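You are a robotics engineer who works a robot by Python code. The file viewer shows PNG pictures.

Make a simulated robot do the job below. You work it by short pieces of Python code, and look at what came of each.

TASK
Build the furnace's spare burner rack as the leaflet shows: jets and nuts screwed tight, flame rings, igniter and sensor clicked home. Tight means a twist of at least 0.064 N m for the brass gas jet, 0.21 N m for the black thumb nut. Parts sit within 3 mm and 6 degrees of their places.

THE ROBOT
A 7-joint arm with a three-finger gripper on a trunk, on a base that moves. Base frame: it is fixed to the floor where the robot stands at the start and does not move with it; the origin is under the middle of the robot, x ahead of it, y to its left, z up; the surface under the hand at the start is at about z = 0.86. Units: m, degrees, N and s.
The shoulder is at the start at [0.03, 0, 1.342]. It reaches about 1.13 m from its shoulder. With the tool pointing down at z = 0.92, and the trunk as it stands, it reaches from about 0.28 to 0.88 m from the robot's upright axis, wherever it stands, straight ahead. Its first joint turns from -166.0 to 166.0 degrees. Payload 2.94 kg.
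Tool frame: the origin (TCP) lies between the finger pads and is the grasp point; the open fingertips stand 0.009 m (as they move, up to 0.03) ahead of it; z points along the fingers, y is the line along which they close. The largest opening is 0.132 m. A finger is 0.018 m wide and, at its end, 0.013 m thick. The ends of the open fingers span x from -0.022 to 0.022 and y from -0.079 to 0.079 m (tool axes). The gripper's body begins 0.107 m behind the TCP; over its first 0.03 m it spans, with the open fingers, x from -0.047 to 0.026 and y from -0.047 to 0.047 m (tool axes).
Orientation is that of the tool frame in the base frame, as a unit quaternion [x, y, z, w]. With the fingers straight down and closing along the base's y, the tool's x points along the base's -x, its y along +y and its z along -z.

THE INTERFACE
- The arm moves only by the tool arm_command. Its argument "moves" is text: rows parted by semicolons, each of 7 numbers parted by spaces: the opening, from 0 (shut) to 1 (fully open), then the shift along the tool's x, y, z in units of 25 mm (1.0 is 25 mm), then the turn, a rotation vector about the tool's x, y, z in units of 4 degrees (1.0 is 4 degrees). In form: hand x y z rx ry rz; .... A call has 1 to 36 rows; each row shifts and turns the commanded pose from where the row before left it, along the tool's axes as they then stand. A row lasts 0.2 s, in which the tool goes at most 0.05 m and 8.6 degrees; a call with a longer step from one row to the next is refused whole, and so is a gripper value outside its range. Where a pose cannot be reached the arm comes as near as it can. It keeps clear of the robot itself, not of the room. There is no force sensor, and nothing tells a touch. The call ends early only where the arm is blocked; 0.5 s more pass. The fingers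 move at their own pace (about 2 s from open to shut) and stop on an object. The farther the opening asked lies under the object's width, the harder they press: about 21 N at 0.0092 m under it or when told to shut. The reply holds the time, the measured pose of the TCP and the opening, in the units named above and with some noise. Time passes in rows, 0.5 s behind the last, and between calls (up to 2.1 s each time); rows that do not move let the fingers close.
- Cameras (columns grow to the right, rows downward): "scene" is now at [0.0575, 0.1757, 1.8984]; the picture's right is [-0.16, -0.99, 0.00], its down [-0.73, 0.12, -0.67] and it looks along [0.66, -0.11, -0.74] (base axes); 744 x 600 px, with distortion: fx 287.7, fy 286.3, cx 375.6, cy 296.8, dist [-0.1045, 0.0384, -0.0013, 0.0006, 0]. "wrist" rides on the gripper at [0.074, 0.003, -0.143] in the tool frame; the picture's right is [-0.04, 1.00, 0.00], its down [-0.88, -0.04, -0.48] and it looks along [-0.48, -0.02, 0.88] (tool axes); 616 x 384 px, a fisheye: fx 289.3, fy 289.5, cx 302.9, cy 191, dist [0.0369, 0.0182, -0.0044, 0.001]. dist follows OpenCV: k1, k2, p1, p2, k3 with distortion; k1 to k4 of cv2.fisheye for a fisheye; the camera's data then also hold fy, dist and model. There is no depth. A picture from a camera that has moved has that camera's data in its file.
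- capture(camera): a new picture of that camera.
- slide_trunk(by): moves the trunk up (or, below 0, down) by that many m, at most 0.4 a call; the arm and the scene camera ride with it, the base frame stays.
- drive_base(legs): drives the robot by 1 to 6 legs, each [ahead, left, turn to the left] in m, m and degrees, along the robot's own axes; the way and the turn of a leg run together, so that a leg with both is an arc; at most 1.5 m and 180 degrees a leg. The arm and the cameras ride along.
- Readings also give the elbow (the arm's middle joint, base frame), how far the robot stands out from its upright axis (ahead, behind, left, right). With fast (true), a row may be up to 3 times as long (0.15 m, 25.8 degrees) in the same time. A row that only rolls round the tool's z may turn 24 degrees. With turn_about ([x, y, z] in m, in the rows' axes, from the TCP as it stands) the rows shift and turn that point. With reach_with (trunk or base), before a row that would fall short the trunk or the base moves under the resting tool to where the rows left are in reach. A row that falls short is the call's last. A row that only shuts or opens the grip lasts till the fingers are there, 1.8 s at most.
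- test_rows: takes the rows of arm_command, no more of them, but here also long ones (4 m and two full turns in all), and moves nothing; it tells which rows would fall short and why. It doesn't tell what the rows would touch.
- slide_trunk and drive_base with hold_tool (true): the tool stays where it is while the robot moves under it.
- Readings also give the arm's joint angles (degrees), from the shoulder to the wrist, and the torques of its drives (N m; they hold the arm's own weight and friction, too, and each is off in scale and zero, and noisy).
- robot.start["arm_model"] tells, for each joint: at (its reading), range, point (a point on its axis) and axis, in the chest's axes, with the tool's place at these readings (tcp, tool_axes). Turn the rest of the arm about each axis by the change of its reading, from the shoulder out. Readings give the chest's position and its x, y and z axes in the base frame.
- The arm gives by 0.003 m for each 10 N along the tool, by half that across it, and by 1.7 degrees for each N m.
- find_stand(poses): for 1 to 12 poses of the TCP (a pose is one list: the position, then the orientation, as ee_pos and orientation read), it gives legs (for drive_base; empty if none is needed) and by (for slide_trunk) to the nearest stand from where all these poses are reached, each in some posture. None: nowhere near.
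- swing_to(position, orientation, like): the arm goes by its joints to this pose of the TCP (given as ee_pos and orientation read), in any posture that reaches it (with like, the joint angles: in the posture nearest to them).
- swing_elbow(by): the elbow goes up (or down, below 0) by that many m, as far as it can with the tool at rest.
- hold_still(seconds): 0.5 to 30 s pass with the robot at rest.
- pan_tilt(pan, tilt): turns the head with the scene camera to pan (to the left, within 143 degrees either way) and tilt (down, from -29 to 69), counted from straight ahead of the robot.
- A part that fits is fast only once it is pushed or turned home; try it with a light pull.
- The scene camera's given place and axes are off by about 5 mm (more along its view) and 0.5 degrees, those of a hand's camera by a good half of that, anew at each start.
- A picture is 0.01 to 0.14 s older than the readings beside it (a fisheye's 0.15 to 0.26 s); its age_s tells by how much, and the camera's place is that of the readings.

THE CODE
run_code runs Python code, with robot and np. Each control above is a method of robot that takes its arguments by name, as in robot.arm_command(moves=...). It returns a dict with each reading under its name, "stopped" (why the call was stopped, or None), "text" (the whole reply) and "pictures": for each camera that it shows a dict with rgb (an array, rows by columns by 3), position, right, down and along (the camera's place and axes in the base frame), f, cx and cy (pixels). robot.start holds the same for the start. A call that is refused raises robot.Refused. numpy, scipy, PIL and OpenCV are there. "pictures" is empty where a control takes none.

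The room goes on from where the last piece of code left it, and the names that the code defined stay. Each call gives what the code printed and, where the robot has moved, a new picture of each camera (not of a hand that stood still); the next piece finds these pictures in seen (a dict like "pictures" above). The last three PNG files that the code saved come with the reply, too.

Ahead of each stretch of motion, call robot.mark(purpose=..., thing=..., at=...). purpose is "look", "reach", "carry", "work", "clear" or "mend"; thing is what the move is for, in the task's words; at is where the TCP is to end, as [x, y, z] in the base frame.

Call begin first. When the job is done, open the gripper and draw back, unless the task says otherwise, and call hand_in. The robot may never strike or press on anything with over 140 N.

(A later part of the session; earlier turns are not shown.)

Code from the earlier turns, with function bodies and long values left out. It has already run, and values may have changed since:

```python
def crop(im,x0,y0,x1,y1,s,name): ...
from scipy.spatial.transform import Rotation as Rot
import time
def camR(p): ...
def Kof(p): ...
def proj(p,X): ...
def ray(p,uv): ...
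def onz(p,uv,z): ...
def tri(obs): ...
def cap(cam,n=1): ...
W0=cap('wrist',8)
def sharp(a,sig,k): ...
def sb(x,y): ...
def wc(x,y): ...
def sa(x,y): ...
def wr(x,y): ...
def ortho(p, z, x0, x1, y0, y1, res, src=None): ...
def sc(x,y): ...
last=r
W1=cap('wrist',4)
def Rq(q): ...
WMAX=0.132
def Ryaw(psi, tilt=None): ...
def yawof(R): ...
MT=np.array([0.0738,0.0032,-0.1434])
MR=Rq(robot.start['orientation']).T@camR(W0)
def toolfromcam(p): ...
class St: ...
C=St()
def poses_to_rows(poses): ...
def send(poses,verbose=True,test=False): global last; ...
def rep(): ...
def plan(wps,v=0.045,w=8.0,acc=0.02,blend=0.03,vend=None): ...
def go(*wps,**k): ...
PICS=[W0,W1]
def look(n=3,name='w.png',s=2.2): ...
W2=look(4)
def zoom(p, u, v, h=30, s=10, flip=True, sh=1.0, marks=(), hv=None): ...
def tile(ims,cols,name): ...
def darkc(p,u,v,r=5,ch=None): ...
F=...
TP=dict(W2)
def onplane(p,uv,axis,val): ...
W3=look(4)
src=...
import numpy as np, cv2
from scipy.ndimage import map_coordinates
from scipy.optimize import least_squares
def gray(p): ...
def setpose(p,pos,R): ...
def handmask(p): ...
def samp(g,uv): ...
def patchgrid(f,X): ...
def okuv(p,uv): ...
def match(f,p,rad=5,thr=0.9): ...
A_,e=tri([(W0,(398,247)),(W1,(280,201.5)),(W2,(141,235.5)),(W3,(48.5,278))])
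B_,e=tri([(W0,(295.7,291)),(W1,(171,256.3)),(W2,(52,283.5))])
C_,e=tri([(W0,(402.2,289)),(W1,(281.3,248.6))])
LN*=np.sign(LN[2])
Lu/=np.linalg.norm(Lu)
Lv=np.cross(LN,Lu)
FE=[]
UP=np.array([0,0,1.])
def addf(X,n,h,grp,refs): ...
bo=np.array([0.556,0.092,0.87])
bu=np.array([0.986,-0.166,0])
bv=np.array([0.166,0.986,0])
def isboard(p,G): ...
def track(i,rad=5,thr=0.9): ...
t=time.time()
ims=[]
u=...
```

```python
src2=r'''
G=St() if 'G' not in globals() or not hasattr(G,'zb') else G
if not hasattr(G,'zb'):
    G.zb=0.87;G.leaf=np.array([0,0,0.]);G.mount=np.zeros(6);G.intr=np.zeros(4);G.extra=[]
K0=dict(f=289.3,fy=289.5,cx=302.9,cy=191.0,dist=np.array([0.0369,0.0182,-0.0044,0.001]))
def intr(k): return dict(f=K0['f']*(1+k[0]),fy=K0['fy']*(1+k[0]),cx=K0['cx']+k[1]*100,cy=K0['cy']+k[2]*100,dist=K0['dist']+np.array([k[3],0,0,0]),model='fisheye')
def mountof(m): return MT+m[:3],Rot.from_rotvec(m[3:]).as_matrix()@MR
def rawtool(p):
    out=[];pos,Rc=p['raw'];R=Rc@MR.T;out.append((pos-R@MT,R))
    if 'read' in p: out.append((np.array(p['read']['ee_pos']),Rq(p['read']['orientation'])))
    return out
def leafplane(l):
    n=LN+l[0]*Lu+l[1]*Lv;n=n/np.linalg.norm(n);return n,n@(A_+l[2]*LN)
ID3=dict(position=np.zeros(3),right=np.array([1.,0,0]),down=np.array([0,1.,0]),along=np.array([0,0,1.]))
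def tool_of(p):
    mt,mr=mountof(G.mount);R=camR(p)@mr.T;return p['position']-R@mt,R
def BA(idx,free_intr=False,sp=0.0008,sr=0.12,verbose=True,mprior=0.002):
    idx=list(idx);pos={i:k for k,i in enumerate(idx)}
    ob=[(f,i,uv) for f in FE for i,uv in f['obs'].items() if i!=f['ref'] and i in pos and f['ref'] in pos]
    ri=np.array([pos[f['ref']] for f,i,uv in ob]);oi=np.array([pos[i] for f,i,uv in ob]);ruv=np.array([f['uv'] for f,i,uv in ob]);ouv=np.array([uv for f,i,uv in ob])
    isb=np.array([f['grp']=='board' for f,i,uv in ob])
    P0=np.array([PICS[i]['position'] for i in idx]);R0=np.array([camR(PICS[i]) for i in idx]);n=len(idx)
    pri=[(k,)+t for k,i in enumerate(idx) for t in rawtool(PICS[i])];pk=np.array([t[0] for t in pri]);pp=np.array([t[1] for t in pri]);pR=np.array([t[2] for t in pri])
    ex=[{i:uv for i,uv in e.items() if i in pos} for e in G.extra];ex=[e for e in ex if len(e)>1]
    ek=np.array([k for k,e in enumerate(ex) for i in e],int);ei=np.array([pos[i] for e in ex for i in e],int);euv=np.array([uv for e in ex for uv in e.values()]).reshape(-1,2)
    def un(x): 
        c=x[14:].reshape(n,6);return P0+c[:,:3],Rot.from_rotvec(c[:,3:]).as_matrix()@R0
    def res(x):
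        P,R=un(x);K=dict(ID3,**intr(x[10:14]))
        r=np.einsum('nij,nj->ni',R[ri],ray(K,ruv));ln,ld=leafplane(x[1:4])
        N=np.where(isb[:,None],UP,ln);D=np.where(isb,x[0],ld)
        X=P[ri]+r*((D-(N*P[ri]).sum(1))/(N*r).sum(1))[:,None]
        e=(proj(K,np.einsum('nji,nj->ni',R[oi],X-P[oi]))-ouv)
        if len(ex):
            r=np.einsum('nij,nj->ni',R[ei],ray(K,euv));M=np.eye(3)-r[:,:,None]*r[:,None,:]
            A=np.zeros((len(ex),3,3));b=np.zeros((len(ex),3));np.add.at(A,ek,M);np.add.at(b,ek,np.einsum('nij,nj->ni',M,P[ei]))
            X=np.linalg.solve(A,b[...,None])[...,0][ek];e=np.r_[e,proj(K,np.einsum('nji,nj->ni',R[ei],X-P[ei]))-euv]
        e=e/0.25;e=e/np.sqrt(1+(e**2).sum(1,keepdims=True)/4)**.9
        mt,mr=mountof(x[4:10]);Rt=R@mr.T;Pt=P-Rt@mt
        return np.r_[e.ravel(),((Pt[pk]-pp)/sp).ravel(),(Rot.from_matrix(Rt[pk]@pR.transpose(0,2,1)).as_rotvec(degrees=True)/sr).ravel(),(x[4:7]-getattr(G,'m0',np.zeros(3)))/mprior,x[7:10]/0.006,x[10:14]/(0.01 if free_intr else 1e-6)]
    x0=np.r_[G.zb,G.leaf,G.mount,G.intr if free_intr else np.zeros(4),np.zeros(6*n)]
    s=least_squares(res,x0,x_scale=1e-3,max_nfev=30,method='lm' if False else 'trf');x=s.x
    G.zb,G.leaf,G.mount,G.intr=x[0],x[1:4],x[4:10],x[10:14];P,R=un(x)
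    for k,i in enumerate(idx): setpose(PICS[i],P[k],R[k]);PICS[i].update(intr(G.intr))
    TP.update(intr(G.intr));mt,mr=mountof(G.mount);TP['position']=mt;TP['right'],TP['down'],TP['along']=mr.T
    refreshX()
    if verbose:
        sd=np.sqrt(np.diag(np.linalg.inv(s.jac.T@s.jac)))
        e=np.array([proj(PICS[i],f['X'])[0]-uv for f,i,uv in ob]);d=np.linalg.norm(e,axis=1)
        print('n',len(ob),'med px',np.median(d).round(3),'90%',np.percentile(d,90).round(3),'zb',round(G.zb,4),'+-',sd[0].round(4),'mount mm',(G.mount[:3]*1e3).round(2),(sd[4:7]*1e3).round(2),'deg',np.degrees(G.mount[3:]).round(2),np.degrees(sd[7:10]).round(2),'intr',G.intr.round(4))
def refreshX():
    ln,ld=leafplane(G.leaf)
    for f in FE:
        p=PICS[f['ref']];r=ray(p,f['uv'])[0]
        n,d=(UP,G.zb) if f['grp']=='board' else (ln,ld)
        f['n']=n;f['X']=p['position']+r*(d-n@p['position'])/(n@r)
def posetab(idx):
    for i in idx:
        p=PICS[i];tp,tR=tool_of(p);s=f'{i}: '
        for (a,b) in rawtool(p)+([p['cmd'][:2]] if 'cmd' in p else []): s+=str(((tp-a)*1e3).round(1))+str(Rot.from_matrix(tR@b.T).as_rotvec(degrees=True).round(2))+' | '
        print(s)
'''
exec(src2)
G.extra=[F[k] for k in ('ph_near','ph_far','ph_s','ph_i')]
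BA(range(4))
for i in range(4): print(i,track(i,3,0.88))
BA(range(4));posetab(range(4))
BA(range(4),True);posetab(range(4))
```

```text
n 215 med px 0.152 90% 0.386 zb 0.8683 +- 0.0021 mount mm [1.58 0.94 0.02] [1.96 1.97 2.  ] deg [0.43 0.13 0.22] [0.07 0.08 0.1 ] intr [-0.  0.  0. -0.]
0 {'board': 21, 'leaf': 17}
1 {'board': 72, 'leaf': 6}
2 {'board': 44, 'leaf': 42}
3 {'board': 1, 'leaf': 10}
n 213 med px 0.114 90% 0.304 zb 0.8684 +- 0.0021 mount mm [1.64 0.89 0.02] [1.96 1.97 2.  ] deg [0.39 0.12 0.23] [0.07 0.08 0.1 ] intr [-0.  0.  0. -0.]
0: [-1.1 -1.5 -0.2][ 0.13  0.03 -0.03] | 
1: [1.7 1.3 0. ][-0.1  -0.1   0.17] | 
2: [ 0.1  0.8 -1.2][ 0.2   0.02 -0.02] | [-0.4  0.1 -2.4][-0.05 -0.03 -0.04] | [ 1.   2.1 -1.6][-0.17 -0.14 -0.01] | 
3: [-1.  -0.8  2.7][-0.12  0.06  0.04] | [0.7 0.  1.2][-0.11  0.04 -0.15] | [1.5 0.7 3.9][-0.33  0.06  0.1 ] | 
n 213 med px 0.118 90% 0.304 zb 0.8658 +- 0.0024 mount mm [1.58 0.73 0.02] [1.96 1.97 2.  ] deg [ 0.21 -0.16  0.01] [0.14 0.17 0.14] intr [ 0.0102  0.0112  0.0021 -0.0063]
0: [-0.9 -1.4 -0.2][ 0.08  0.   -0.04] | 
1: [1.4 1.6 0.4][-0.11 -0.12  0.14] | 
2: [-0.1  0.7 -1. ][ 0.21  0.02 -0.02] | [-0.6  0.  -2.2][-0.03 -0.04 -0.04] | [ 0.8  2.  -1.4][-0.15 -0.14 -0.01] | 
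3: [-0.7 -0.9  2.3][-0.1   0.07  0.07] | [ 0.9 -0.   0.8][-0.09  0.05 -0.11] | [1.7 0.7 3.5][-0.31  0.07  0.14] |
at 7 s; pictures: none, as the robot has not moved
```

```python
BA(range(4))
def fdark(X,idx,r=4):
    o={}
    for i in idx:
        u=proj(PICS[i],X)[0];o[i]=darkc(PICS[i],u[0],u[1],r)
    return o
F['ph_near'][3]=darkc(W3,47,133,4);F['ph_s'][3]=darkc(W3,79,213,4)
F['nut1']={2:darkc(W2,507,143,3),3:darkc(W3,451,194,3)}
F['nut2']={2:darkc(W2,511,230,3),3:darkc(W3,463,295,3)}
F['jet4']={2:(426.3,100.3),3:darkc(W3,304.3,144,2)}
F['jet3']={2:(481.5,103),3:darkc(W3,399,144,2)}
for k in F:
    X,e=tri([(PICS[i],uv) for i,uv in F[k].items()]);print(k,X.round(4),e)
G.extra=[F[k] for k in ('ph_near','ph_far','ph_s','ph_i','nut1','jet4')]
BA([1,2,3],sp=0.003,sr=0.3);posetab([1,2,3])
BA([0,1,2,3],sp=0.003,sr=0.3);posetab([0,1,2,3])
ims=[]
for i in range(4):
    a=PICS[i]['rgb'].copy()
    for f in FE:
        if i in f['obs'] and f['ref']!=i:
            u=proj(PICS[i],f['X'])[0];o=f['obs'][i];cv2.line(a,tuple(u.round().astype(int).tolist()),tuple((u+30*(o-u)).round().astype(int).tolist()),(255,0,0),1)
    ims.append(a)
tile(ims,2,'a.png')
```

```text
n 213 med px 0.114 90% 0.304 zb 0.8684 +- 0.0021 mount mm [1.63 0.89 0.02] [1.96 1.97 2.  ] deg [0.39 0.12 0.23] [0.07 0.08 0.1 ] intr [-0.  0.  0. -0.]
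ph_near [0.5812 0.1543 0.8806] [array([-0.09, -0.1 ]), array([0.14, 0.01]), array([0.06, 0.01]), array([-0.13,  0.12])]
ph_far [0.9134 0.098  0.8811] [array([-0.03,  0.16]), array([ 0.03, -0.1 ]), array([-0.01, -0.11])]
ph_s [0.6788 0.1418 0.8801] [array([-0.04, -0.07]), array([ 0.06, -0.  ]), array([-0.01,  0.09])]
ph_i [0.8172 0.1185 0.8811] [array([-0.  , -0.01]), array([0.  , 0.01])]
or1 [0.7041 0.3193 0.8844] [array([ 0.12, -0.4 ]), array([-0.1 , -0.42]), array([0.09, 1.3 ])]
b1 [ 0.6773 -0.0954  0.903 ] [array([ 0.03, -0.31]), array([0.08, 0.27]), array([-0.09,  0.07])]
b2 [ 0.6698 -0.165   0.9034] [array([-0.06, -0.04]), array([0.16, 0.09]), array([-0.11, -0.06])]
b3 [ 0.6645 -0.2361  0.8984] [array([-0.55, -0.71]), array([1.36, 0.05]), array([-0.85,  0.57])]
b4 [ 0.6558 -0.3052  0.9027] [array([ 0.1 , -0.27]), array([-0.06,  0.27])]
nut1 [0.7313 0.5427 0.8831] [array([0.02, 0.03]), array([-0.03, -0.04])]
nut2 [0.8916 0.5755 0.8836] [array([0.01, 0.01]), array([-0.01, -0.01])]
jet4 [0.6538 0.4148 0.8954] [array([0.01, 0.02]), array([-0.01, -0.04])]
jet3 [0.6654 0.4888 0.8972] [array([0.02, 0.04]), array([-0.03, -0.07])]
n 154 med px 0.112 90% 0.328 zb 0.866 +- 0.0037 mount mm [ 0.   -0.01 -0.  ] [2. 2. 2.] deg [0.29 0.08 0.1 ] [0.14 0.14 0.29] intr [ 0.  0. -0.  0.]
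1: [ 1.4 -0.9  0.5][-0.14 -0.11  0.13] | 
2: [-0.2  0.3 -1.4][ 0.2  -0.03 -0.03] | [-0.7 -0.4 -2.6][-0.04 -0.09 -0.05] | [ 0.7  1.6 -1.8][-0.17 -0.2  -0.02] | 
3: [-1.1  0.1  2.5][-0.12  0.18  0.03] | [0.6 0.9 0.9][-0.1   0.15 -0.16] | [1.4 1.6 3.6][-0.33  0.17  0.1 ] | 
n 213 med px 0.108 90% 0.285 zb 0.8689 +- 0.0029 mount mm [ 0.16  0.03 -0.  ] [2.   1.99 2.  ] deg [0.27 0.09 0.1 ] [0.13 0.13 0.24] intr [ 0.  0. -0. -0.]
0: [-0.8 -2.1 -1.3][ 0.11 -0.05 -0.05] | 
1: [ 2.   1.5 -0.2][-0.15 -0.1   0.15] | 
2: [-0.1  0.8 -1.3][ 0.18 -0.01 -0.02] | [-0.5  0.1 -2.5][-0.06 -0.07 -0.04] | [ 0.9  2.1 -1.7][-0.19 -0.17 -0.01] | 
3: [-1.1 -0.6  3.4][-0.15  0.18  0.04] | [0.5 0.2 1.9][-0.13  0.16 -0.15] | [1.3 0.9 4.6][-0.35  0.18  0.11] |
at 7 s; pictures: a.png
```

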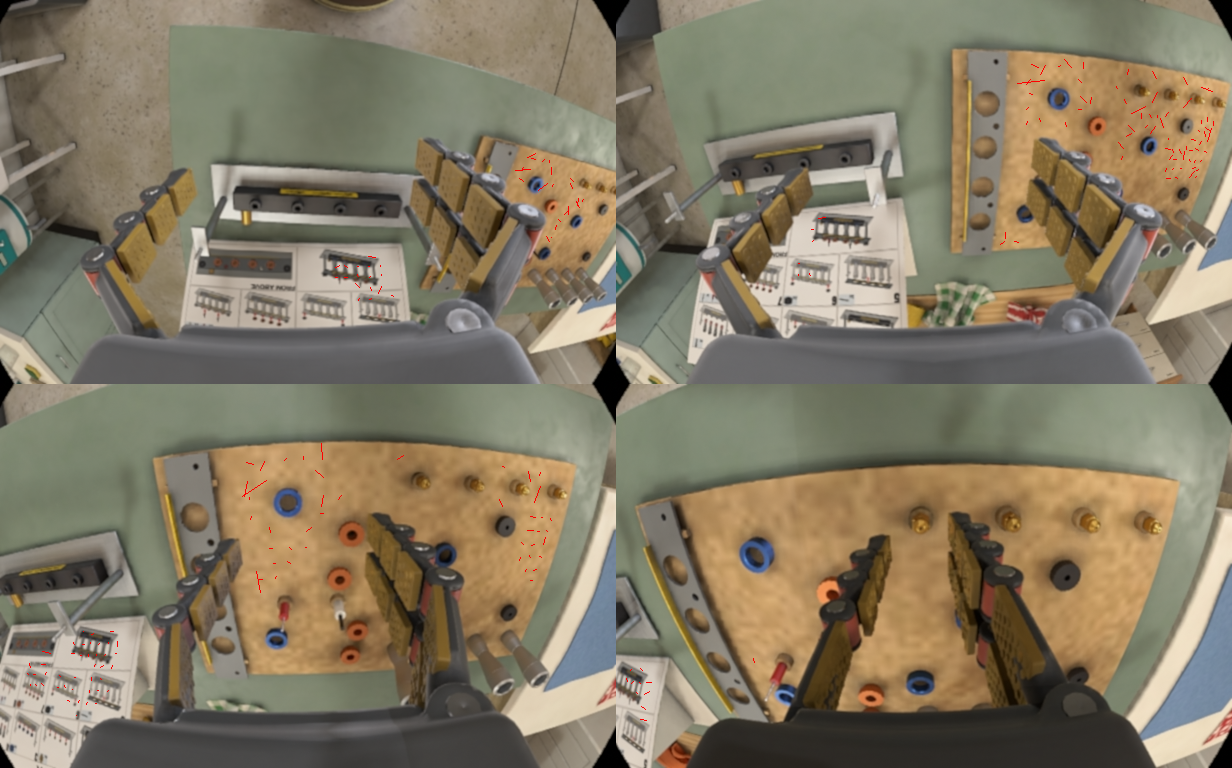

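```python
print(seen['wrist']['position'],W3['raw'][0],seen['wrist']['age_s'])
W4=look(4,None);setpose(W4,W3['position'],camR(W3))
print(W4['raw'][0])
print(track(4,4));BA([0,1,2,3,4]);posetab([2,3,4])
print((W4['position']-W3['position'])*1e3)
```

```text
[0.5841 0.4304 1.1065] [0.5841 0.4304 1.1065] 0.209
pic 4 cam-tool minus cmd mm [2.5 1.5 1.2] [-0.21 -0.    0.07]
[0.5841 0.4304 1.1065]
{'board': 60, 'leaf': 10}
n 283 med px 0.092 90% 0.277 zb 0.8677 +- 0.0021 mount mm [1.92 0.97 0.02] [1.96 1.97 2.  ] deg [0.44 0.11 0.24] [0.06 0.07 0.1 ] intr [-0.  0.  0. -0.]
2: [ 0.1  0.9 -1.7][ 0.22  0.02 -0.01] | [-0.3  0.2 -2.9][-0.02 -0.04 -0.03] | [ 1.1  2.2 -2.1][-0.15 -0.14 -0.  ] | 
3: [-0.9 -0.6  2.1][-0.09  0.05  0.05] | [0.8 0.2 0.5][-0.07  0.02 -0.13] | [1.6 0.9 3.2][-0.3   0.04  0.12] | 
4: [-0.9 -0.6  2. ][-0.1   0.03  0.05] | [0.7 0.2 0.5][-0.08  0.01 -0.13] | [1.5 0.9 3.2][-0.3   0.02  0.12] | 
[-0.07367606 -0.00483177 -0.06621341]
at 7 s; pictures: none, as the robot has not moved
```

```python
def rest(s=0.5,verbose=True):
    global last
    last=robot.hold_still(seconds=s)
    if verbose: rep()
rest()
W5=look(4,None);setpose(W5,W3['position'],camR(W3))
print(track(5,4));BA([0,1,2,3,5]);posetab([2,3,5])
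print((W5['position']-W3['position'])*1e3,Rot.from_matrix(camR(W5)@camR(W3).T).as_rotvec(degrees=True))
```

```text
t 7.5 cmd [0.654  0.4135 0.962 ] yaw -9.2 | err mm [0.9 0.8 3. ] deg [-0.23  0.02  0.14] w 0.0364 
   q [-20.4, 19.4, 44.2, 98.0, -0.1, 18.1, 20.4] tau [1.61, -31.03, -16.41, -1.31, 0.15, 0.28, 0.18] trunk 0.134
pic 5 cam-tool minus cmd mm [2.5 1.5 1.3] [-0.12 -0.06  0.06]
{'board': 60, 'leaf': 10}
n 283 med px 0.112 90% 0.302 zb 0.869 +- 0.0021 mount mm [1.49 0.91 0.02] [1.96 1.96 2.  ] deg [0.34 0.11 0.28] [0.06 0.07 0.1 ] intr [-0.  0.  0. -0.]
2: [ 0.3  0.6 -1. ][ 0.18  0.02 -0.03] | [-0.1 -0.1 -2.2][-0.07 -0.04 -0.05] | [ 1.3  1.9 -1.4][-0.19 -0.14 -0.02] | 
3: [-0.5 -1.   3.2][-0.14  0.1   0.03] | [ 1.2 -0.2  1.7][-0.13  0.08 -0.15] | [2.  0.5 4.4][-0.35  0.1   0.1 ] | 
5: [-1.5 -0.   0.1][0.01 0.   0.05] | [ 0.1  0.7 -1.6][ 0.12 -0.08 -0.02] | [1.  1.5 1.4][-0.11 -0.06  0.12] | 
[-1.36426983  0.38574986 -3.15679883] [ 0.24436471 -0.15921638  0.01571203]
at 7 s; pictures: scene, wrist
```

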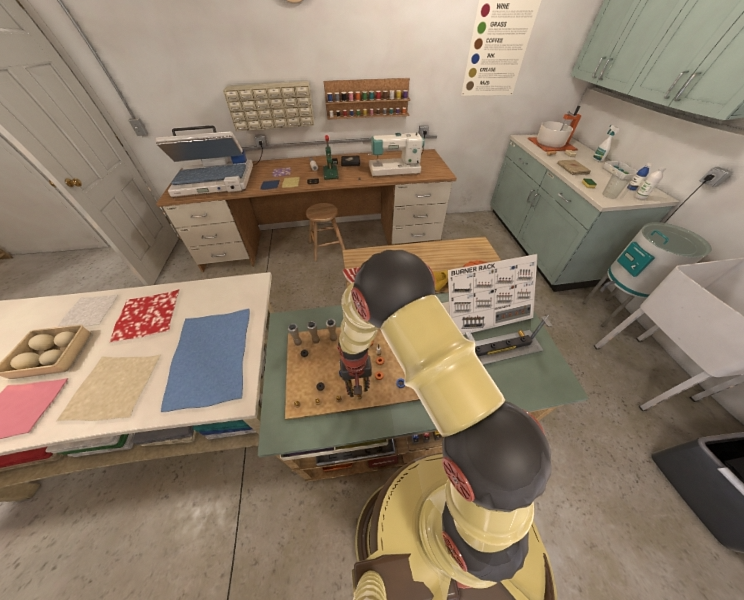

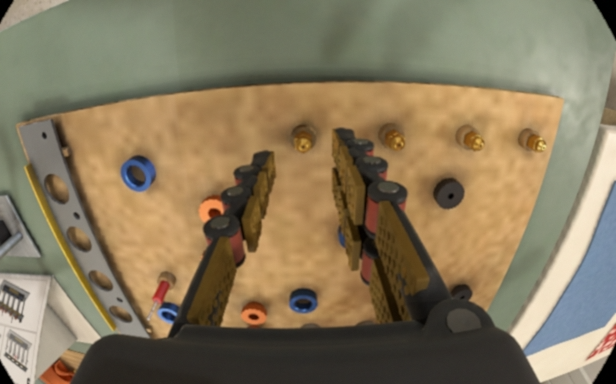

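```python
src2=src2.replace("((Pt[pk]-pp)/sp).ravel()","((Pt[pk]-pp)/sp*pw).ravel()").replace("as_rotvec(degrees=True)/sr).ravel()","as_rotvec(degrees=True)/sr*pw).ravel()").replace("    ex=[{i:uv","    pw=np.array([PICS[idx[k]].get('pw',1.0) for k in pk])[:,None]\n    ex=[{i:uv")
exec(src2)
for i in (1,2,3,4): PICS[i]['pw']=0.25
BA([0,1,2,3,5]);posetab([0,1,2,3,5])
def circ(c,r,z=None,n=48,a0=0):
    t=np.linspace(0,2*np.pi,n,endpoint=False)+np.radians(a0);c=np.array(c,float)
    return np.c_[c[0]+r*np.cos(t),c[1]+r*np.sin(t),np.full(n,c[2] if z is None else z)]
def poly(P,n=8): return np.concatenate([np.linspace(P[i],P[(i+1)%len(P)],n,endpoint=False) for i in range(len(P))])
F['jet4'][5]=darkc(W5,303.5,147,2);F['jet3'][5]=darkc(W5,398.5,147,2)
for k in ('jet4','jet3'): print(k,tri([(PICS[i],uv) for i,uv in F[k].items()]))
tile([zoom(W5,533,141,22,13),zoom(W5,471,139,22,13),zoom(W5,393,139,22,13),zoom(W5,303,140,22,13)],2,'a.png')
print((onplane(TP,[(332,128.5),(331.7,155),(332,167)],1,.0182)*1e3).round(1),(onplane(TP,[(273,151),(275.3,176.5)],1,-.0182)*1e3).round(1))
for uv,x in zip([(332,128.5),(331.7,155),(332,167),(273,151),(275.3,176.5)],[.022,.004,-.004,.009,-.009]): print((onplane(TP,uv,0,x)*1e3).round(1),(onplane(TP,uv,2,.03)*1e3).round(1))
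```

```text
n 283 med px 0.11 90% 0.293 zb 0.8706 +- 0.0021 mount mm [ 0.26  0.03 -0.01] [1.99 1.99 2.  ] deg [0.22 0.09 0.21] [0.08 0.09 0.12] intr [ 0. -0. -0. -0.]
0: [-0.1 -0.3 -0.5][ 0.03  0.   -0.06] | 
1: [2.6 2.3 0.2][-0.23 -0.08  0.14] | 
2: [ 1.   0.7 -0.8][ 0.1   0.   -0.03] | [ 0.5  0.  -2. ][-0.15 -0.05 -0.05] | [ 1.9  2.  -1.2][-0.27 -0.16 -0.02] | 
3: [ 0.1 -1.2  4.2][-0.22  0.18  0.03] | [ 1.8 -0.4  2.6][-0.2   0.16 -0.16] | [2.6 0.3 5.3][-0.43  0.18  0.1 ] | 
5: [-1.  -0.3  1. ][-0.06  0.04  0.06] | [ 0.7  0.5 -0.7][ 0.05 -0.04 -0.02] | [1.6 1.3 2.3][-0.18 -0.02  0.12] | 
jet4 (array([0.65589164, 0.41381538, 0.89770512]), [array([0.01, 0.03]), array([-0.14, -0.08]), array([0.13, 0.04])])
jet3 (array([0.66764617, 0.4877497 , 0.89913496]), [array([0.05, 0.11]), array([-0.  , -0.11]), array([-0.07, -0.05])])
[[25.1 18.2 25.4]
 [ 6.5 18.2 28.9]
 [-1.  18.2 27. ]] [[ 13.2 -18.2  22.6]
 [ -3.9 -18.2  22. ]]
[[22.  19.1 36. ]] [[23.7 18.6 30. ]]
[[ 4.  18.8 35.3]] [[ 6.1 18.3 30. ]]
[[-4.  18.8 33.7]] [[-2.4 18.5 30. ]]
[[  9.  -19.7  34. ]] [[ 10.5 -19.2  30. ]]
[[ -9.  -19.6  32.9]] [[ -7.6 -19.2  30. ]]
at 7 s; pictures: a.png
```

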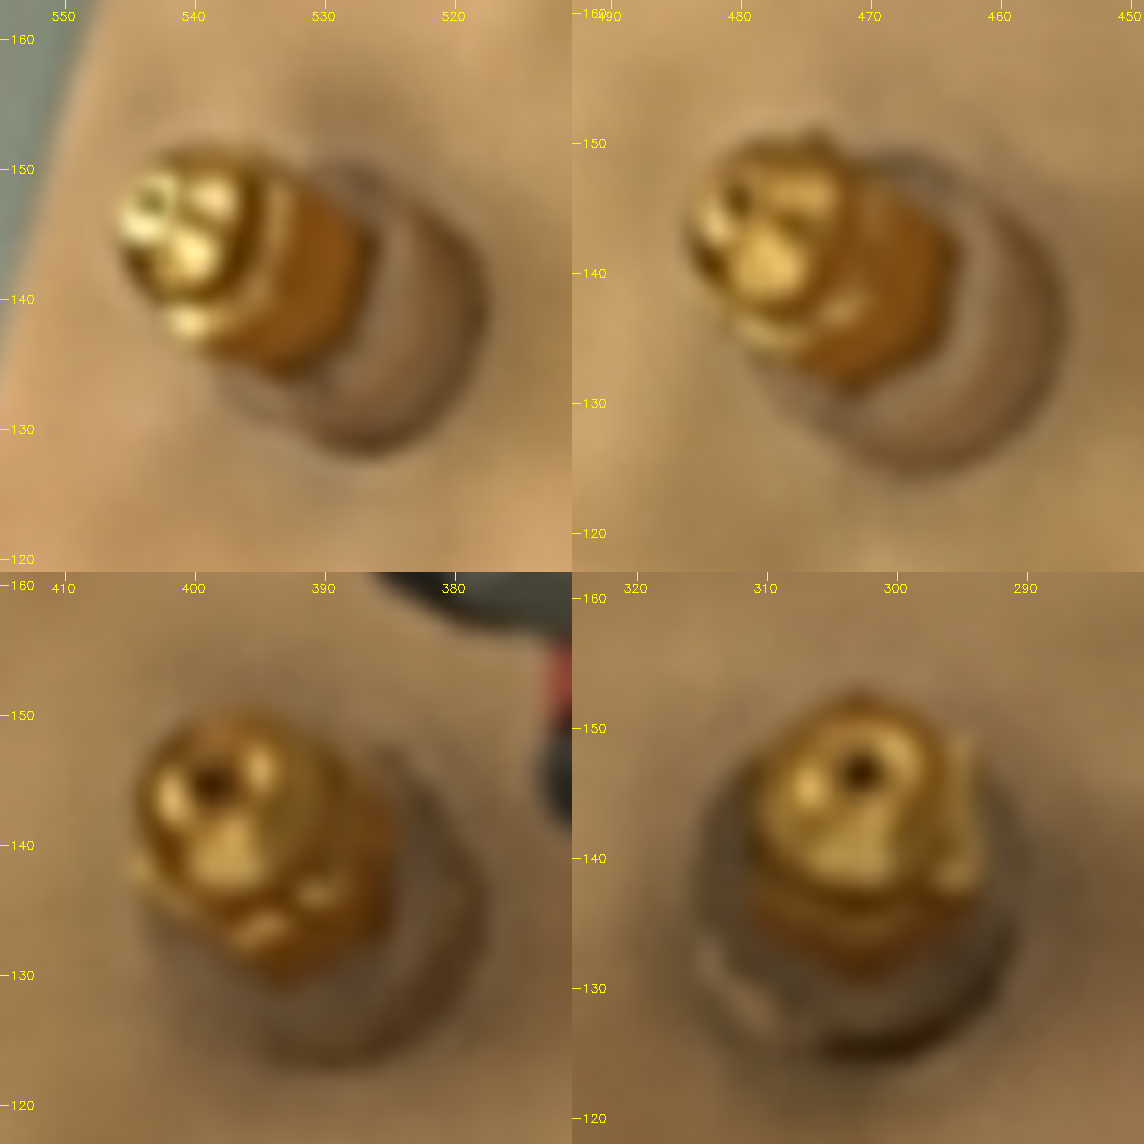

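```python
PADS=[(0.1317,[(418,139.5),(415,166),(413.5,179),(191.5,167.5),(196,193)]),(0.08,[(367.5,129.5),(366.5,155),(365.3,168.5),(238.3,155),(242,180)]),(0.0364,[(332,128.5),(331.7,155),(332,167),(273,151),(275.3,176.5)])]
def padres(x,fix=True):
    T=dict(TP);T['position']=MT+x[:3];out=[]
    for (w,uv),z in zip(PADS,(x[6],x[3],0.03)):
        i=x[4];h=w/2+x[5]
        P=[(.022-i,h,z),(.004+i,h,z),(-.004-i,h,z),(.009-i,-h,z),(-.009+i,-h,z)]
        out.append((proj(T,P)-uv).ravel()/0.4)
    return np.r_[np.concatenate(out),x[4]/0.001,x[5]/0.001,(x[6]-0.009)/0.001]
s=least_squares(padres,[0,0,0,.028,0,0,.009],x_scale=1e-3);print((s.x*1e3).round(2),(np.sqrt(np.diag(np.linalg.inv(s.jac.T@s.jac)))*1e3).round(2));print((s.fun*.4).round(1))
```

```text
[-2.28  0.37  2.06 26.85  0.39  0.39  9.12] [0.23 0.07 0.67 0.4  0.07 0.15 0.39]
[-0.  -1.4 -0.3 -0.1 -0.6  0.2 -0.7  0.9  0.7  0.8  0.3 -0.1  0.1  0.7
  0.7 -0.1  0.1 -0.2  0.  -0.7 -0.3  0.3  0.2 -0.1 -0.1  0.5 -0.   0.1
 -0.  -0.8  0.2  0.2  0. ]
at 7 s; pictures: none, as the robot has not moved
```

```python
G.m0=s.x[:3].copy();G.mount[:3]=G.m0
BA([0,1,2,3,5],mprior=0.0004);posetab([0,5])
J={}
F['jet2']={5:(480.3,145.8)};F['jet1']={5:(543.3,147.3)}
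for k in ('jet4','jet3'): J[k]=tri([(PICS[i],uv) for i,uv in F[k].items()])[0];print(k,J[k])
zt=0.896
for k in ('jet4','jet3','jet2','jet1'): J[k]=onz(W5,F[k][5],zt)[0];print(k,J[k].round(4))
def jetmarks(p,c,zb,a0,hz=(0.009,0.019),rh=0.0075):
    return [(proj(p,circ(c,.0095,zb)),(0,255,255)),(proj(p,circ(c,.0095,zb+hz[0])),(0,255,0)),(proj(p,poly(circ(c,rh,zb+hz[0],6,a0))),(255,0,255)),(proj(p,poly(circ(c,rh,zb+hz[1],6,a0))),(0,0,255)),(proj(p,c),(255,0,0))]
tile([zoom(W5,*uv,22,13,marks=jetmarks(W5,J[k],G.zb,a)) for k,uv,a in (('jet1',(533,141),-9),('jet2',(471,139),-9),('jet3',(393,139),-9),('jet4',(303,140),-9))],2,'a.png')
```

```text
n 283 med px 0.111 90% 0.294 zb 0.8687 +- 0.0008 mount mm [-2.27  0.37  2.06] [0.4 0.4 0.4] deg [0.22 0.09 0.22] [0.08 0.09 0.11] intr [ 0. -0. -0. -0.]
0: [-0.1 -0.3 -0.5][ 0.03  0.   -0.06] | 
5: [-1.  -0.3  1. ][-0.06  0.04  0.06] | [ 0.7  0.5 -0.7][ 0.05 -0.04 -0.02] | [1.6 1.3 2.3][-0.18 -0.02  0.12] | 
jet4 [0.65838031 0.41371686 0.89576509]
jet3 [0.6701386  0.48760699 0.89719646]
jet4 [0.6583 0.4137 0.896 ]
jet3 [0.6707 0.488  0.896 ]
jet2 [0.6835 0.5624 0.896 ]
jet1 [0.6956 0.6366 0.896 ]
at 7 s; pictures: a.png
```

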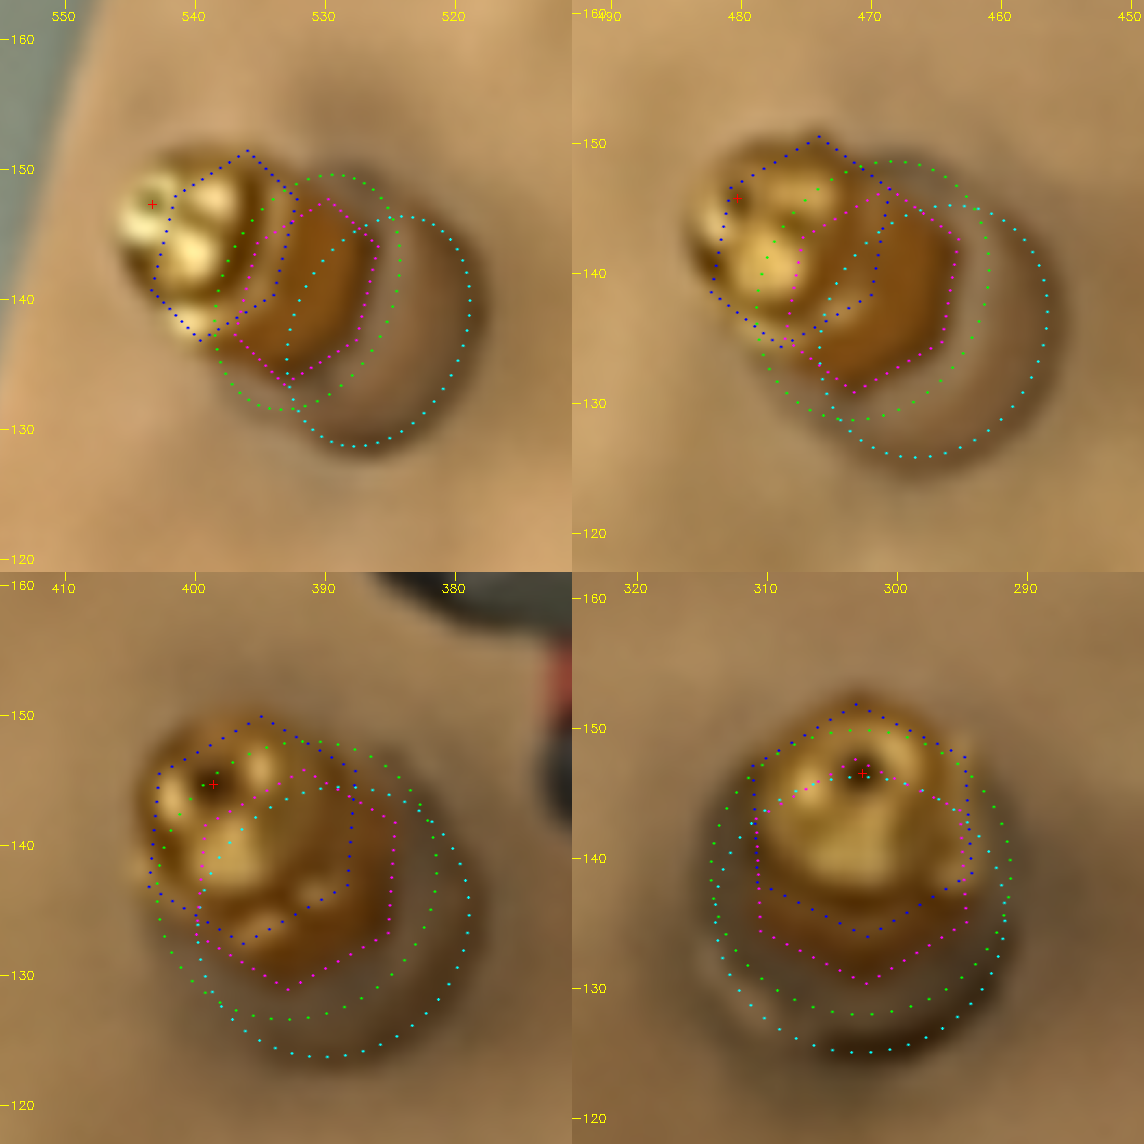

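```python
src3=r'''
def ztip(w): return 0.03-0.0586+np.sqrt(0.0586**2-(w/2-0.021)**2)
def still(n,g=None): return [(C.p.copy(),C.R.copy(),C.g if g is None else g/WMAX)]*n
def go(*wps,settle=1,then=None,**k):
    ps=plan(list(wps),**k);ps+= [ps[-1]]*settle
    if then is not None: ps+=[(ps[-1][0],ps[-1][1],then/WMAX)]
    return send(ps)
def pnp(i,extra=(),sp=0.0015,sr=0.15):
    p=PICS[i];fs=[f for f in FE if i in f['obs'] and f['ref']!=i]
    X=np.array([f['X'] for f in fs]+[e[0] for e in extra]).reshape(-1,3);U=np.array([f['obs'][i] for f in fs]+[e[1] for e in extra]).reshape(-1,2)
    P0,R0=p['position'].copy(),camR(p);mt,mr=mountof(G.mount);tp,tR=rawtool(p)[0]
    def res(x):
        q=dict(p);R=Rot.from_rotvec(x[3:]).as_matrix()@R0;q['position']=P0+x[:3];q['right'],q['down'],q['along']=R.T
        e=(proj(q,X)-U)/.25 if len(X) else np.zeros((0,2));e=e/np.sqrt(1+(e**2).sum(1,keepdims=True)/4)**.9
        Rt=R@mr.T
        return np.r_[e.ravel(),(q['position']-Rt@mt-tp)/sp,Rot.from_matrix(Rt@tR.T).as_rotvec(degrees=True)/sr]
    s=least_squares(res,np.zeros(6),x_scale=1e-3);setpose(p,P0+s.x[:3],Rot.from_rotvec(s.x[3:]).as_matrix()@R0)
    return len(X),(np.median(np.linalg.norm(proj(p,X)-U,axis=1)).round(2) if len(X) else None)
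def loc(n=3,name=None,sync=True,s=2.2):
    p=cap('wrist',n);p['cmd']=(C.p.copy(),C.R.copy(),C.g);p['w']=last['width'];p['read']={k:v for k,v in last.items() if k!='pictures'};PICS.append(p);i=len(PICS)-1;p['i']=i
    tp,tR=toolfromcam(p);mt,mr=mountof(G.mount);setpose(p,tp+tR@mt,tR@mr)
    track(i,5,0.85);pnp(i);c=track(i,3,0.88);print('pic',i,c,pnp(i),end=' ');posetab([i])
    if sync: C.p,C.R=tool_of(p);print('  tool at',C.p.round(4),'yaw %.2f'%yawof(C.R),'tilt',np.degrees(C.R[:2,2]).round(2))
    if name: crop(sharp(p['f32'],1.2,1)[::-1,::-1].copy(),0,0,616,384,s,name)
    return p
'''
exec(src3)
C.p,C.R=tool_of(W5)
c=J['jet4']
go(([c[0],c[1],0.935],-9.5,0.028),([c[0],c[1],0.9085],-9.5,0.028),v=0.03,acc=0.012,settle=2)
p=loc()
u=proj(p,c)[0]
tile([zoom(p,u[0],u[1]-5,45,10,marks=jetmarks(p,c,G.zb,-9.5))],1,'a.png')
```

```text
t 8.9 cmd [0.6583 0.4137 0.9085] yaw -9.5 | err mm [-1.8  0.   0.6] deg [ 0.25  0.21 -0.02] w 0.0286 
   q [-20.1, 26.1, 46.3, 93.5, 1.4, 13.9, 19.2] tau [0.73, -32.9, -15.72, -1.19, 0.09, 0.26, 0.12] trunk 0.134
pic 6 {'board': 45} (45, np.float64(0.16)) 6: [-0.8  0.1 -0.9][-0.04 -0.01  0.05] | [ 0.9  0.7 -1.2][-0.14 -0.01 -0.09] | [-0.8  0.7 -0.6][ 0.11  0.2  -0.1 ] | 
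  tool at [0.6574 0.4144 0.9079] yaw -9.60 tilt [-0.2   0.11]
at 9 s; pictures: scene, wrist, a.png
```

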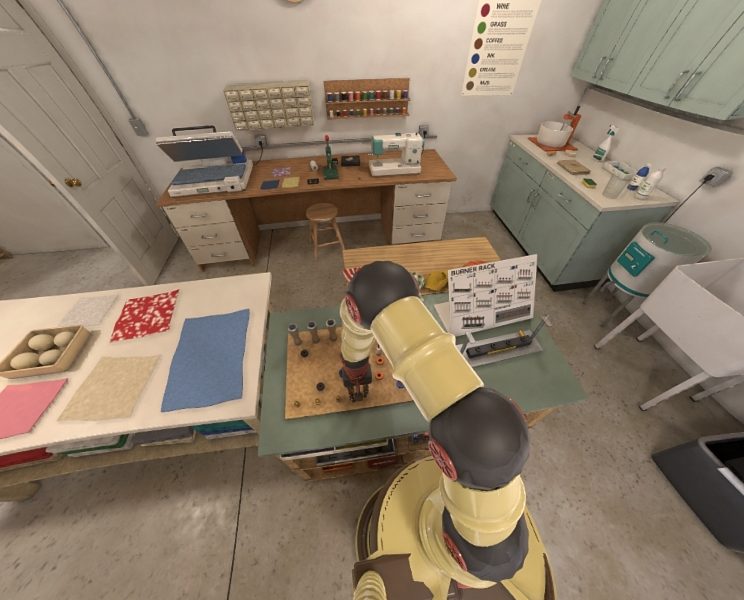

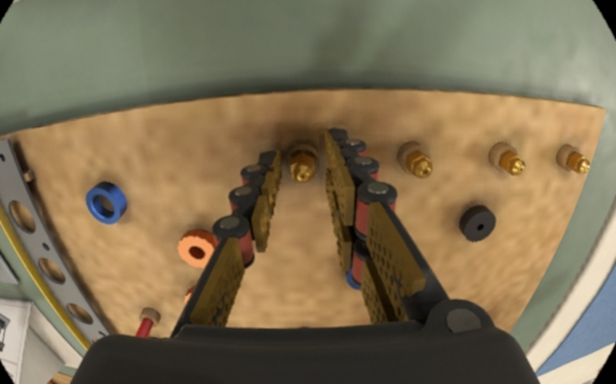

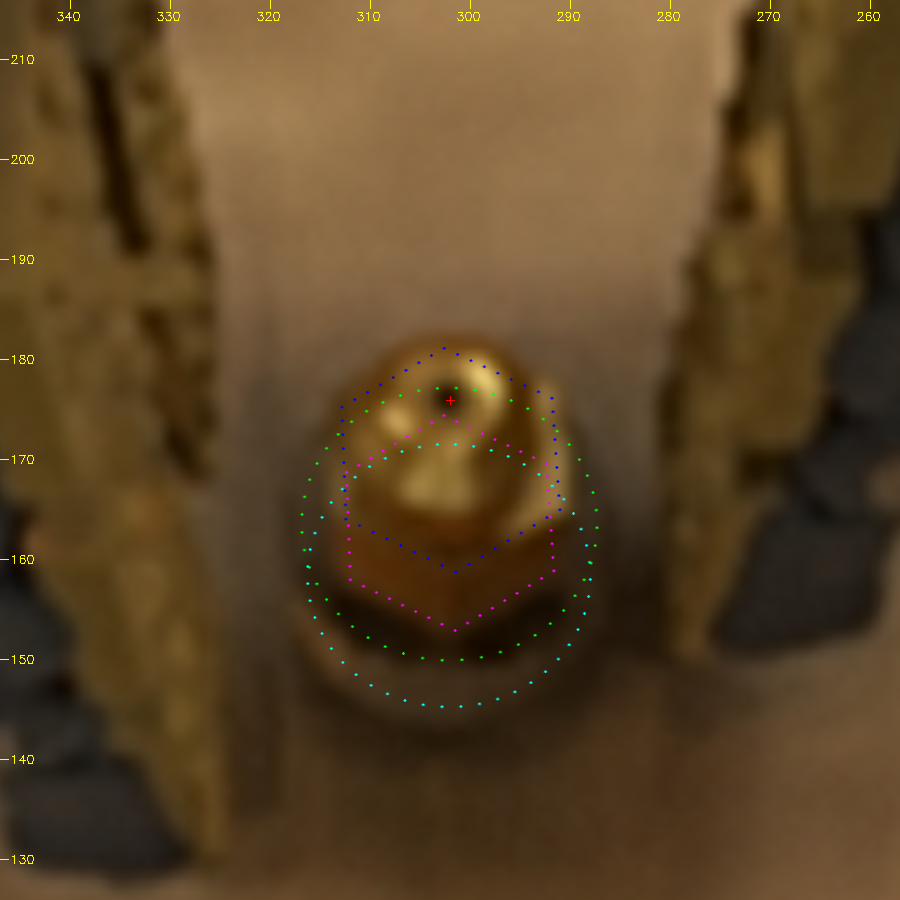

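```python
tg=np.array([c[0],c[1],0.908]);Rg=Ryaw(-9.5)
send([(tg,Rg,C.g),(tg,Rg,0.0),(tg,Rg,0.0)])
p=loc(sync=False)
u=proj(p,c)[0]
tile([zoom(p,u[0],u[1]-5,45,10,marks=jetmarks(p,c,G.zb,-9.5))],1,'a.png')
```

```text
t 10.0 cmd [0.6583 0.4137 0.908 ] yaw -9.5 | err mm [-0.5 -1.3 -0.1] deg [ 0.1  -0.12 -0.14] w 0.0193 
   q [-20.2, 26.1, 46.4, 93.6, 0.2, 13.4, 20.4] tau [0.35, -32.43, -15.48, -1.22, 0.19, 0.18, 0.11] trunk 0.134
pic 7 {'board': 49} (49, np.float64(0.15)) 7: [ 1.1  0.9 -0.2][-0.11 -0.06  0.09] | [ 0.3  0.9 -0.4][-0.18 -0.15  0.01] | [-0.2 -0.4 -0.5][-0.08 -0.28 -0.13] |
at 10 s; pictures: scene, wrist, a.png
```

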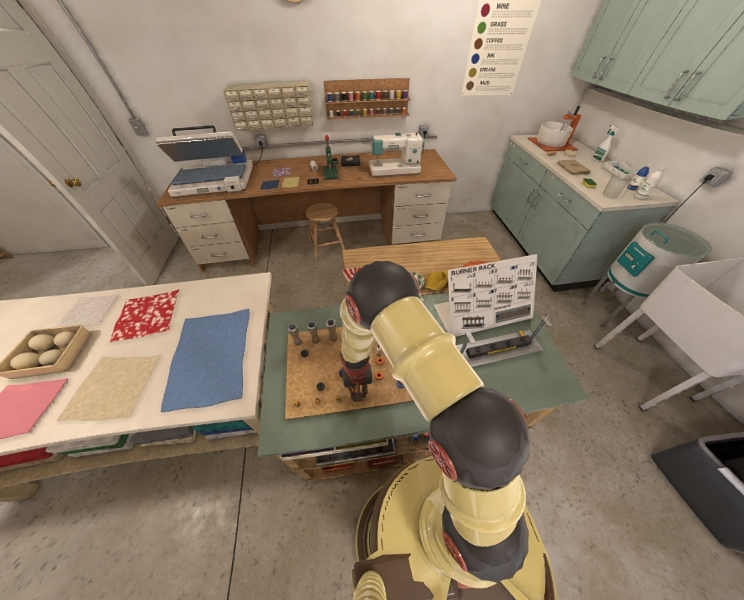

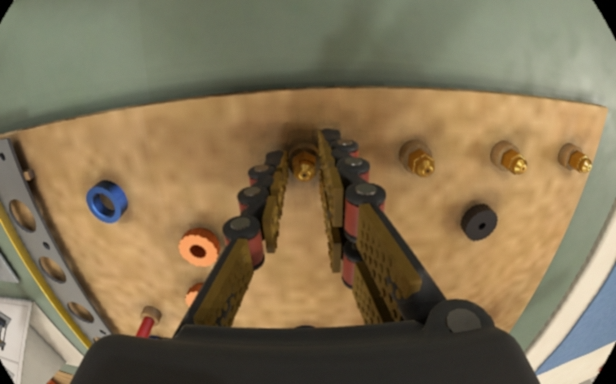

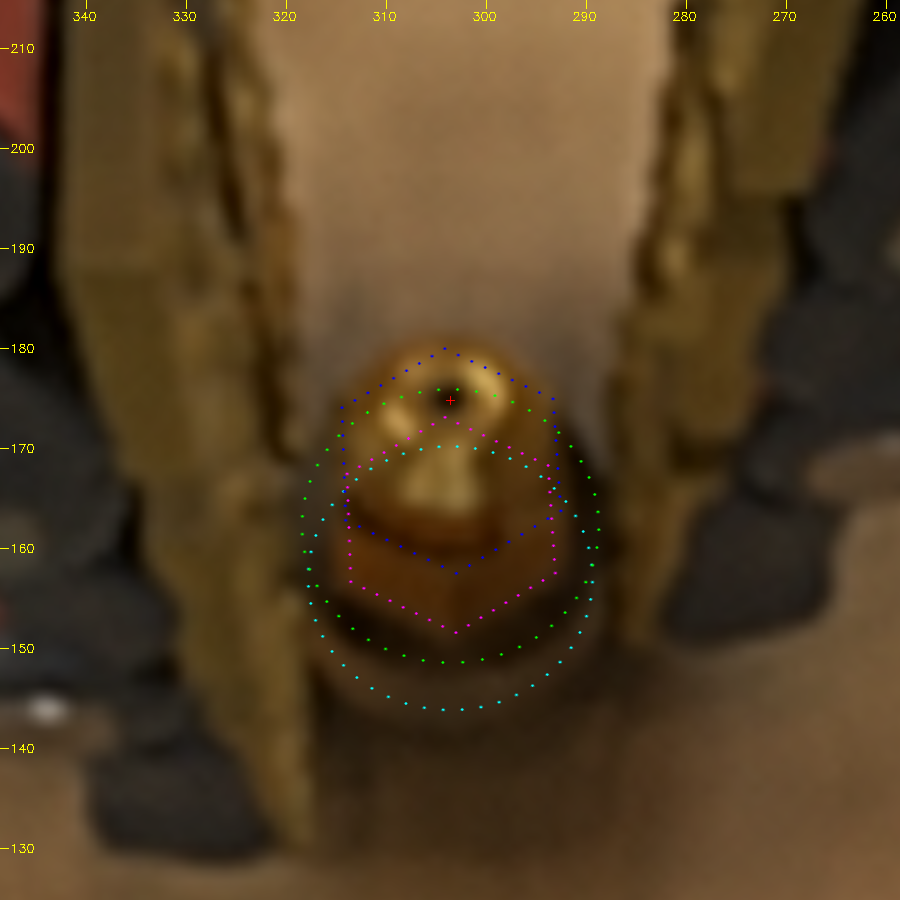

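```python
rest()
p=loc(sync=False)
tile([zoom(p,u[0],u[1]-5,45,10,marks=jetmarks(p,c,G.zb,-9.5))],1,'a.png')
```

```text
t 10.5 cmd [0.6583 0.4137 0.908 ] yaw -9.5 | err mm [-0.5 -1.3 -0.1] deg [ 0.1  -0.12 -0.14] w 0.0193 
   q [-20.2, 26.1, 46.4, 93.6, 0.2, 13.4, 20.4] tau [1.02, -33.19, -15.72, -1.14, 0.11, 0.24, 0.17] trunk 0.134
pic 8 {'board': 48} (48, np.float64(0.16)) 8: [ 1.1  0.8 -0.2][-0.1  -0.06  0.07] | [ 0.3  0.8 -0.5][-0.18 -0.15 -0.01] | [-0.2 -0.4 -0.6][-0.07 -0.28 -0.15] |
at 11 s; pictures: scene, wrist, a.png
```

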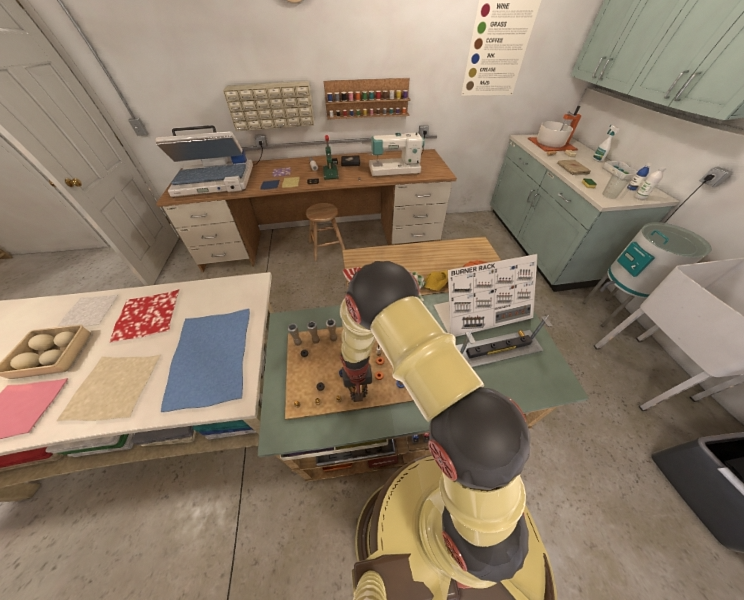

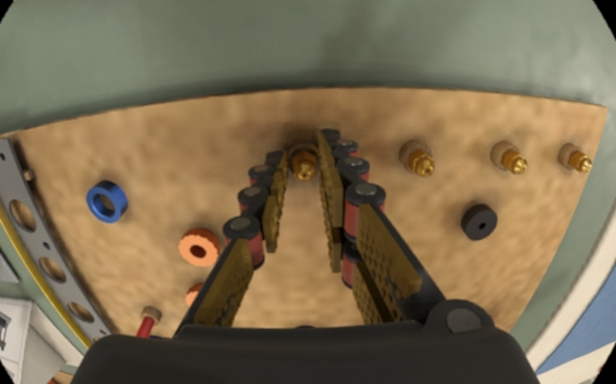

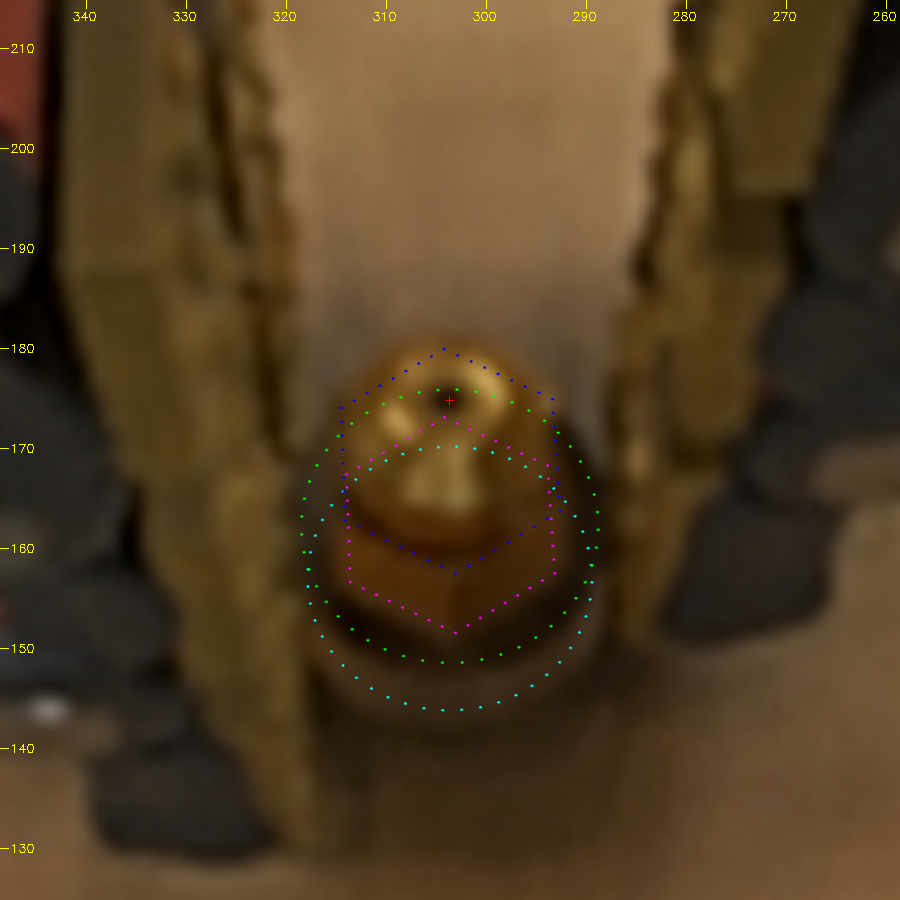

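```python
robot.mark(purpose='mend',thing='brass gas jet',at=[c[0],c[1],0.91])
C.p,C.R=tool_of(p)
tg=np.array([c[0],c[1],0.9098])
send(still(1,0.025)+[(tg,Rg,0.025/WMAX)]*2+[(tg,Rg,0.0)]*2)
p=loc(sync=False)
tile([zoom(p,u[0],u[1]-5,45,10,marks=jetmarks(p,c,G.zb,-9.5))],1,'a.png')
```

```text
t 12.8 cmd [0.6583 0.4137 0.9098] yaw -9.5 | err mm [-0.1  0.7  2.2] deg [-0.12 -0.1   0.1 ] w 0.0139 
   q [-20.4, 25.9, 46.2, 93.7, -0.5, 13.9, 21.1] tau [-0.01, -32.05, -16.15, -1.21, 0.11, 0.33, 0.19] trunk 0.134
pic 9 {'board': 49} (49, np.float64(0.18)) 9: [ 0.5 -0.2  0.2][-0.11 -0.    0.04] | [ 0.7  0.4 -1.7][-0.1  -0.05 -0.02] | [0.7 1.1 0.5][-0.22 -0.16  0.08] |
at 13 s; pictures: scene, wrist, a.png
```

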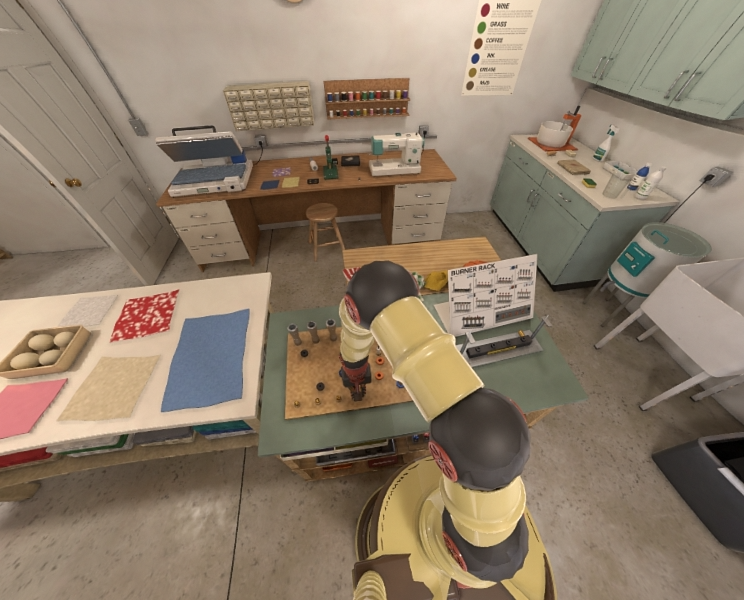

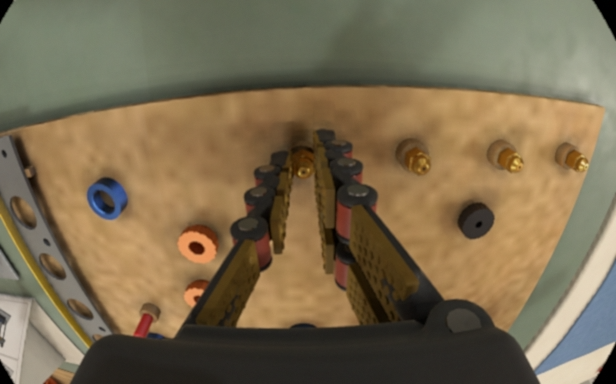

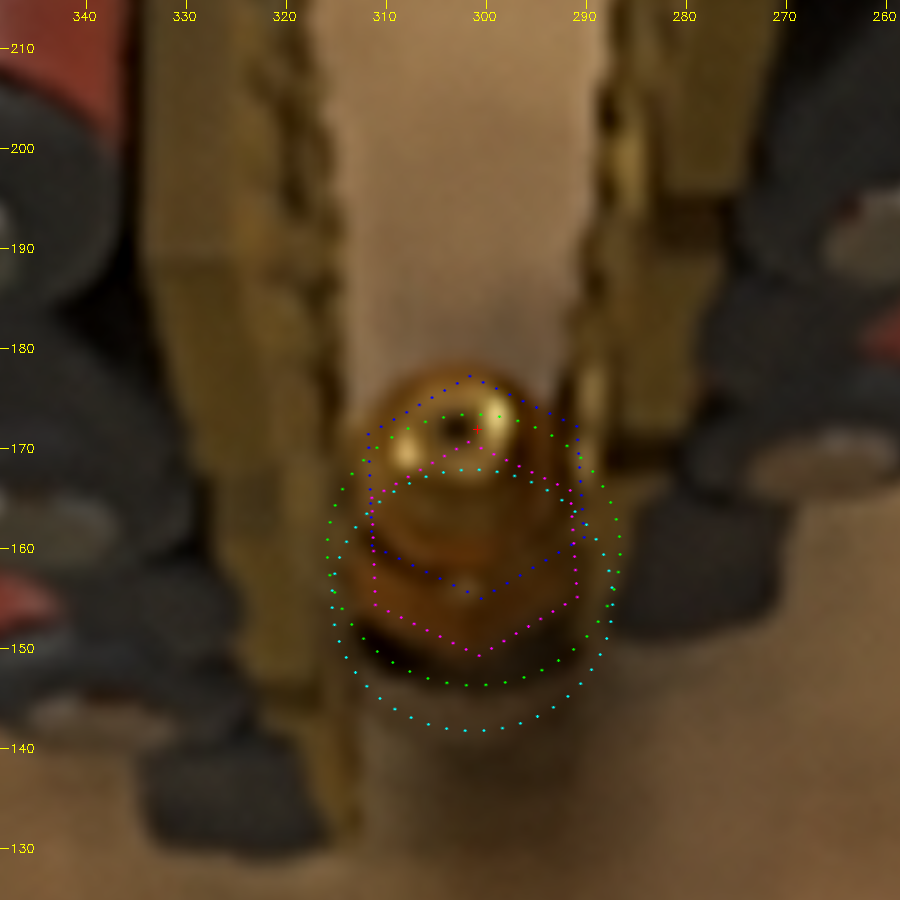

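```python
JP0=p
tile([zoom(W0,425,245,45,5),zoom(W1,262,180,45,5),zoom(W2,85,220,45,5),zoom(W0,205,225,45,5),zoom(W1,75,195,45,5),zoom(W0,340,205,45,5)],3,'a.png')
```

```text
at 13 s; pictures: a.png
```

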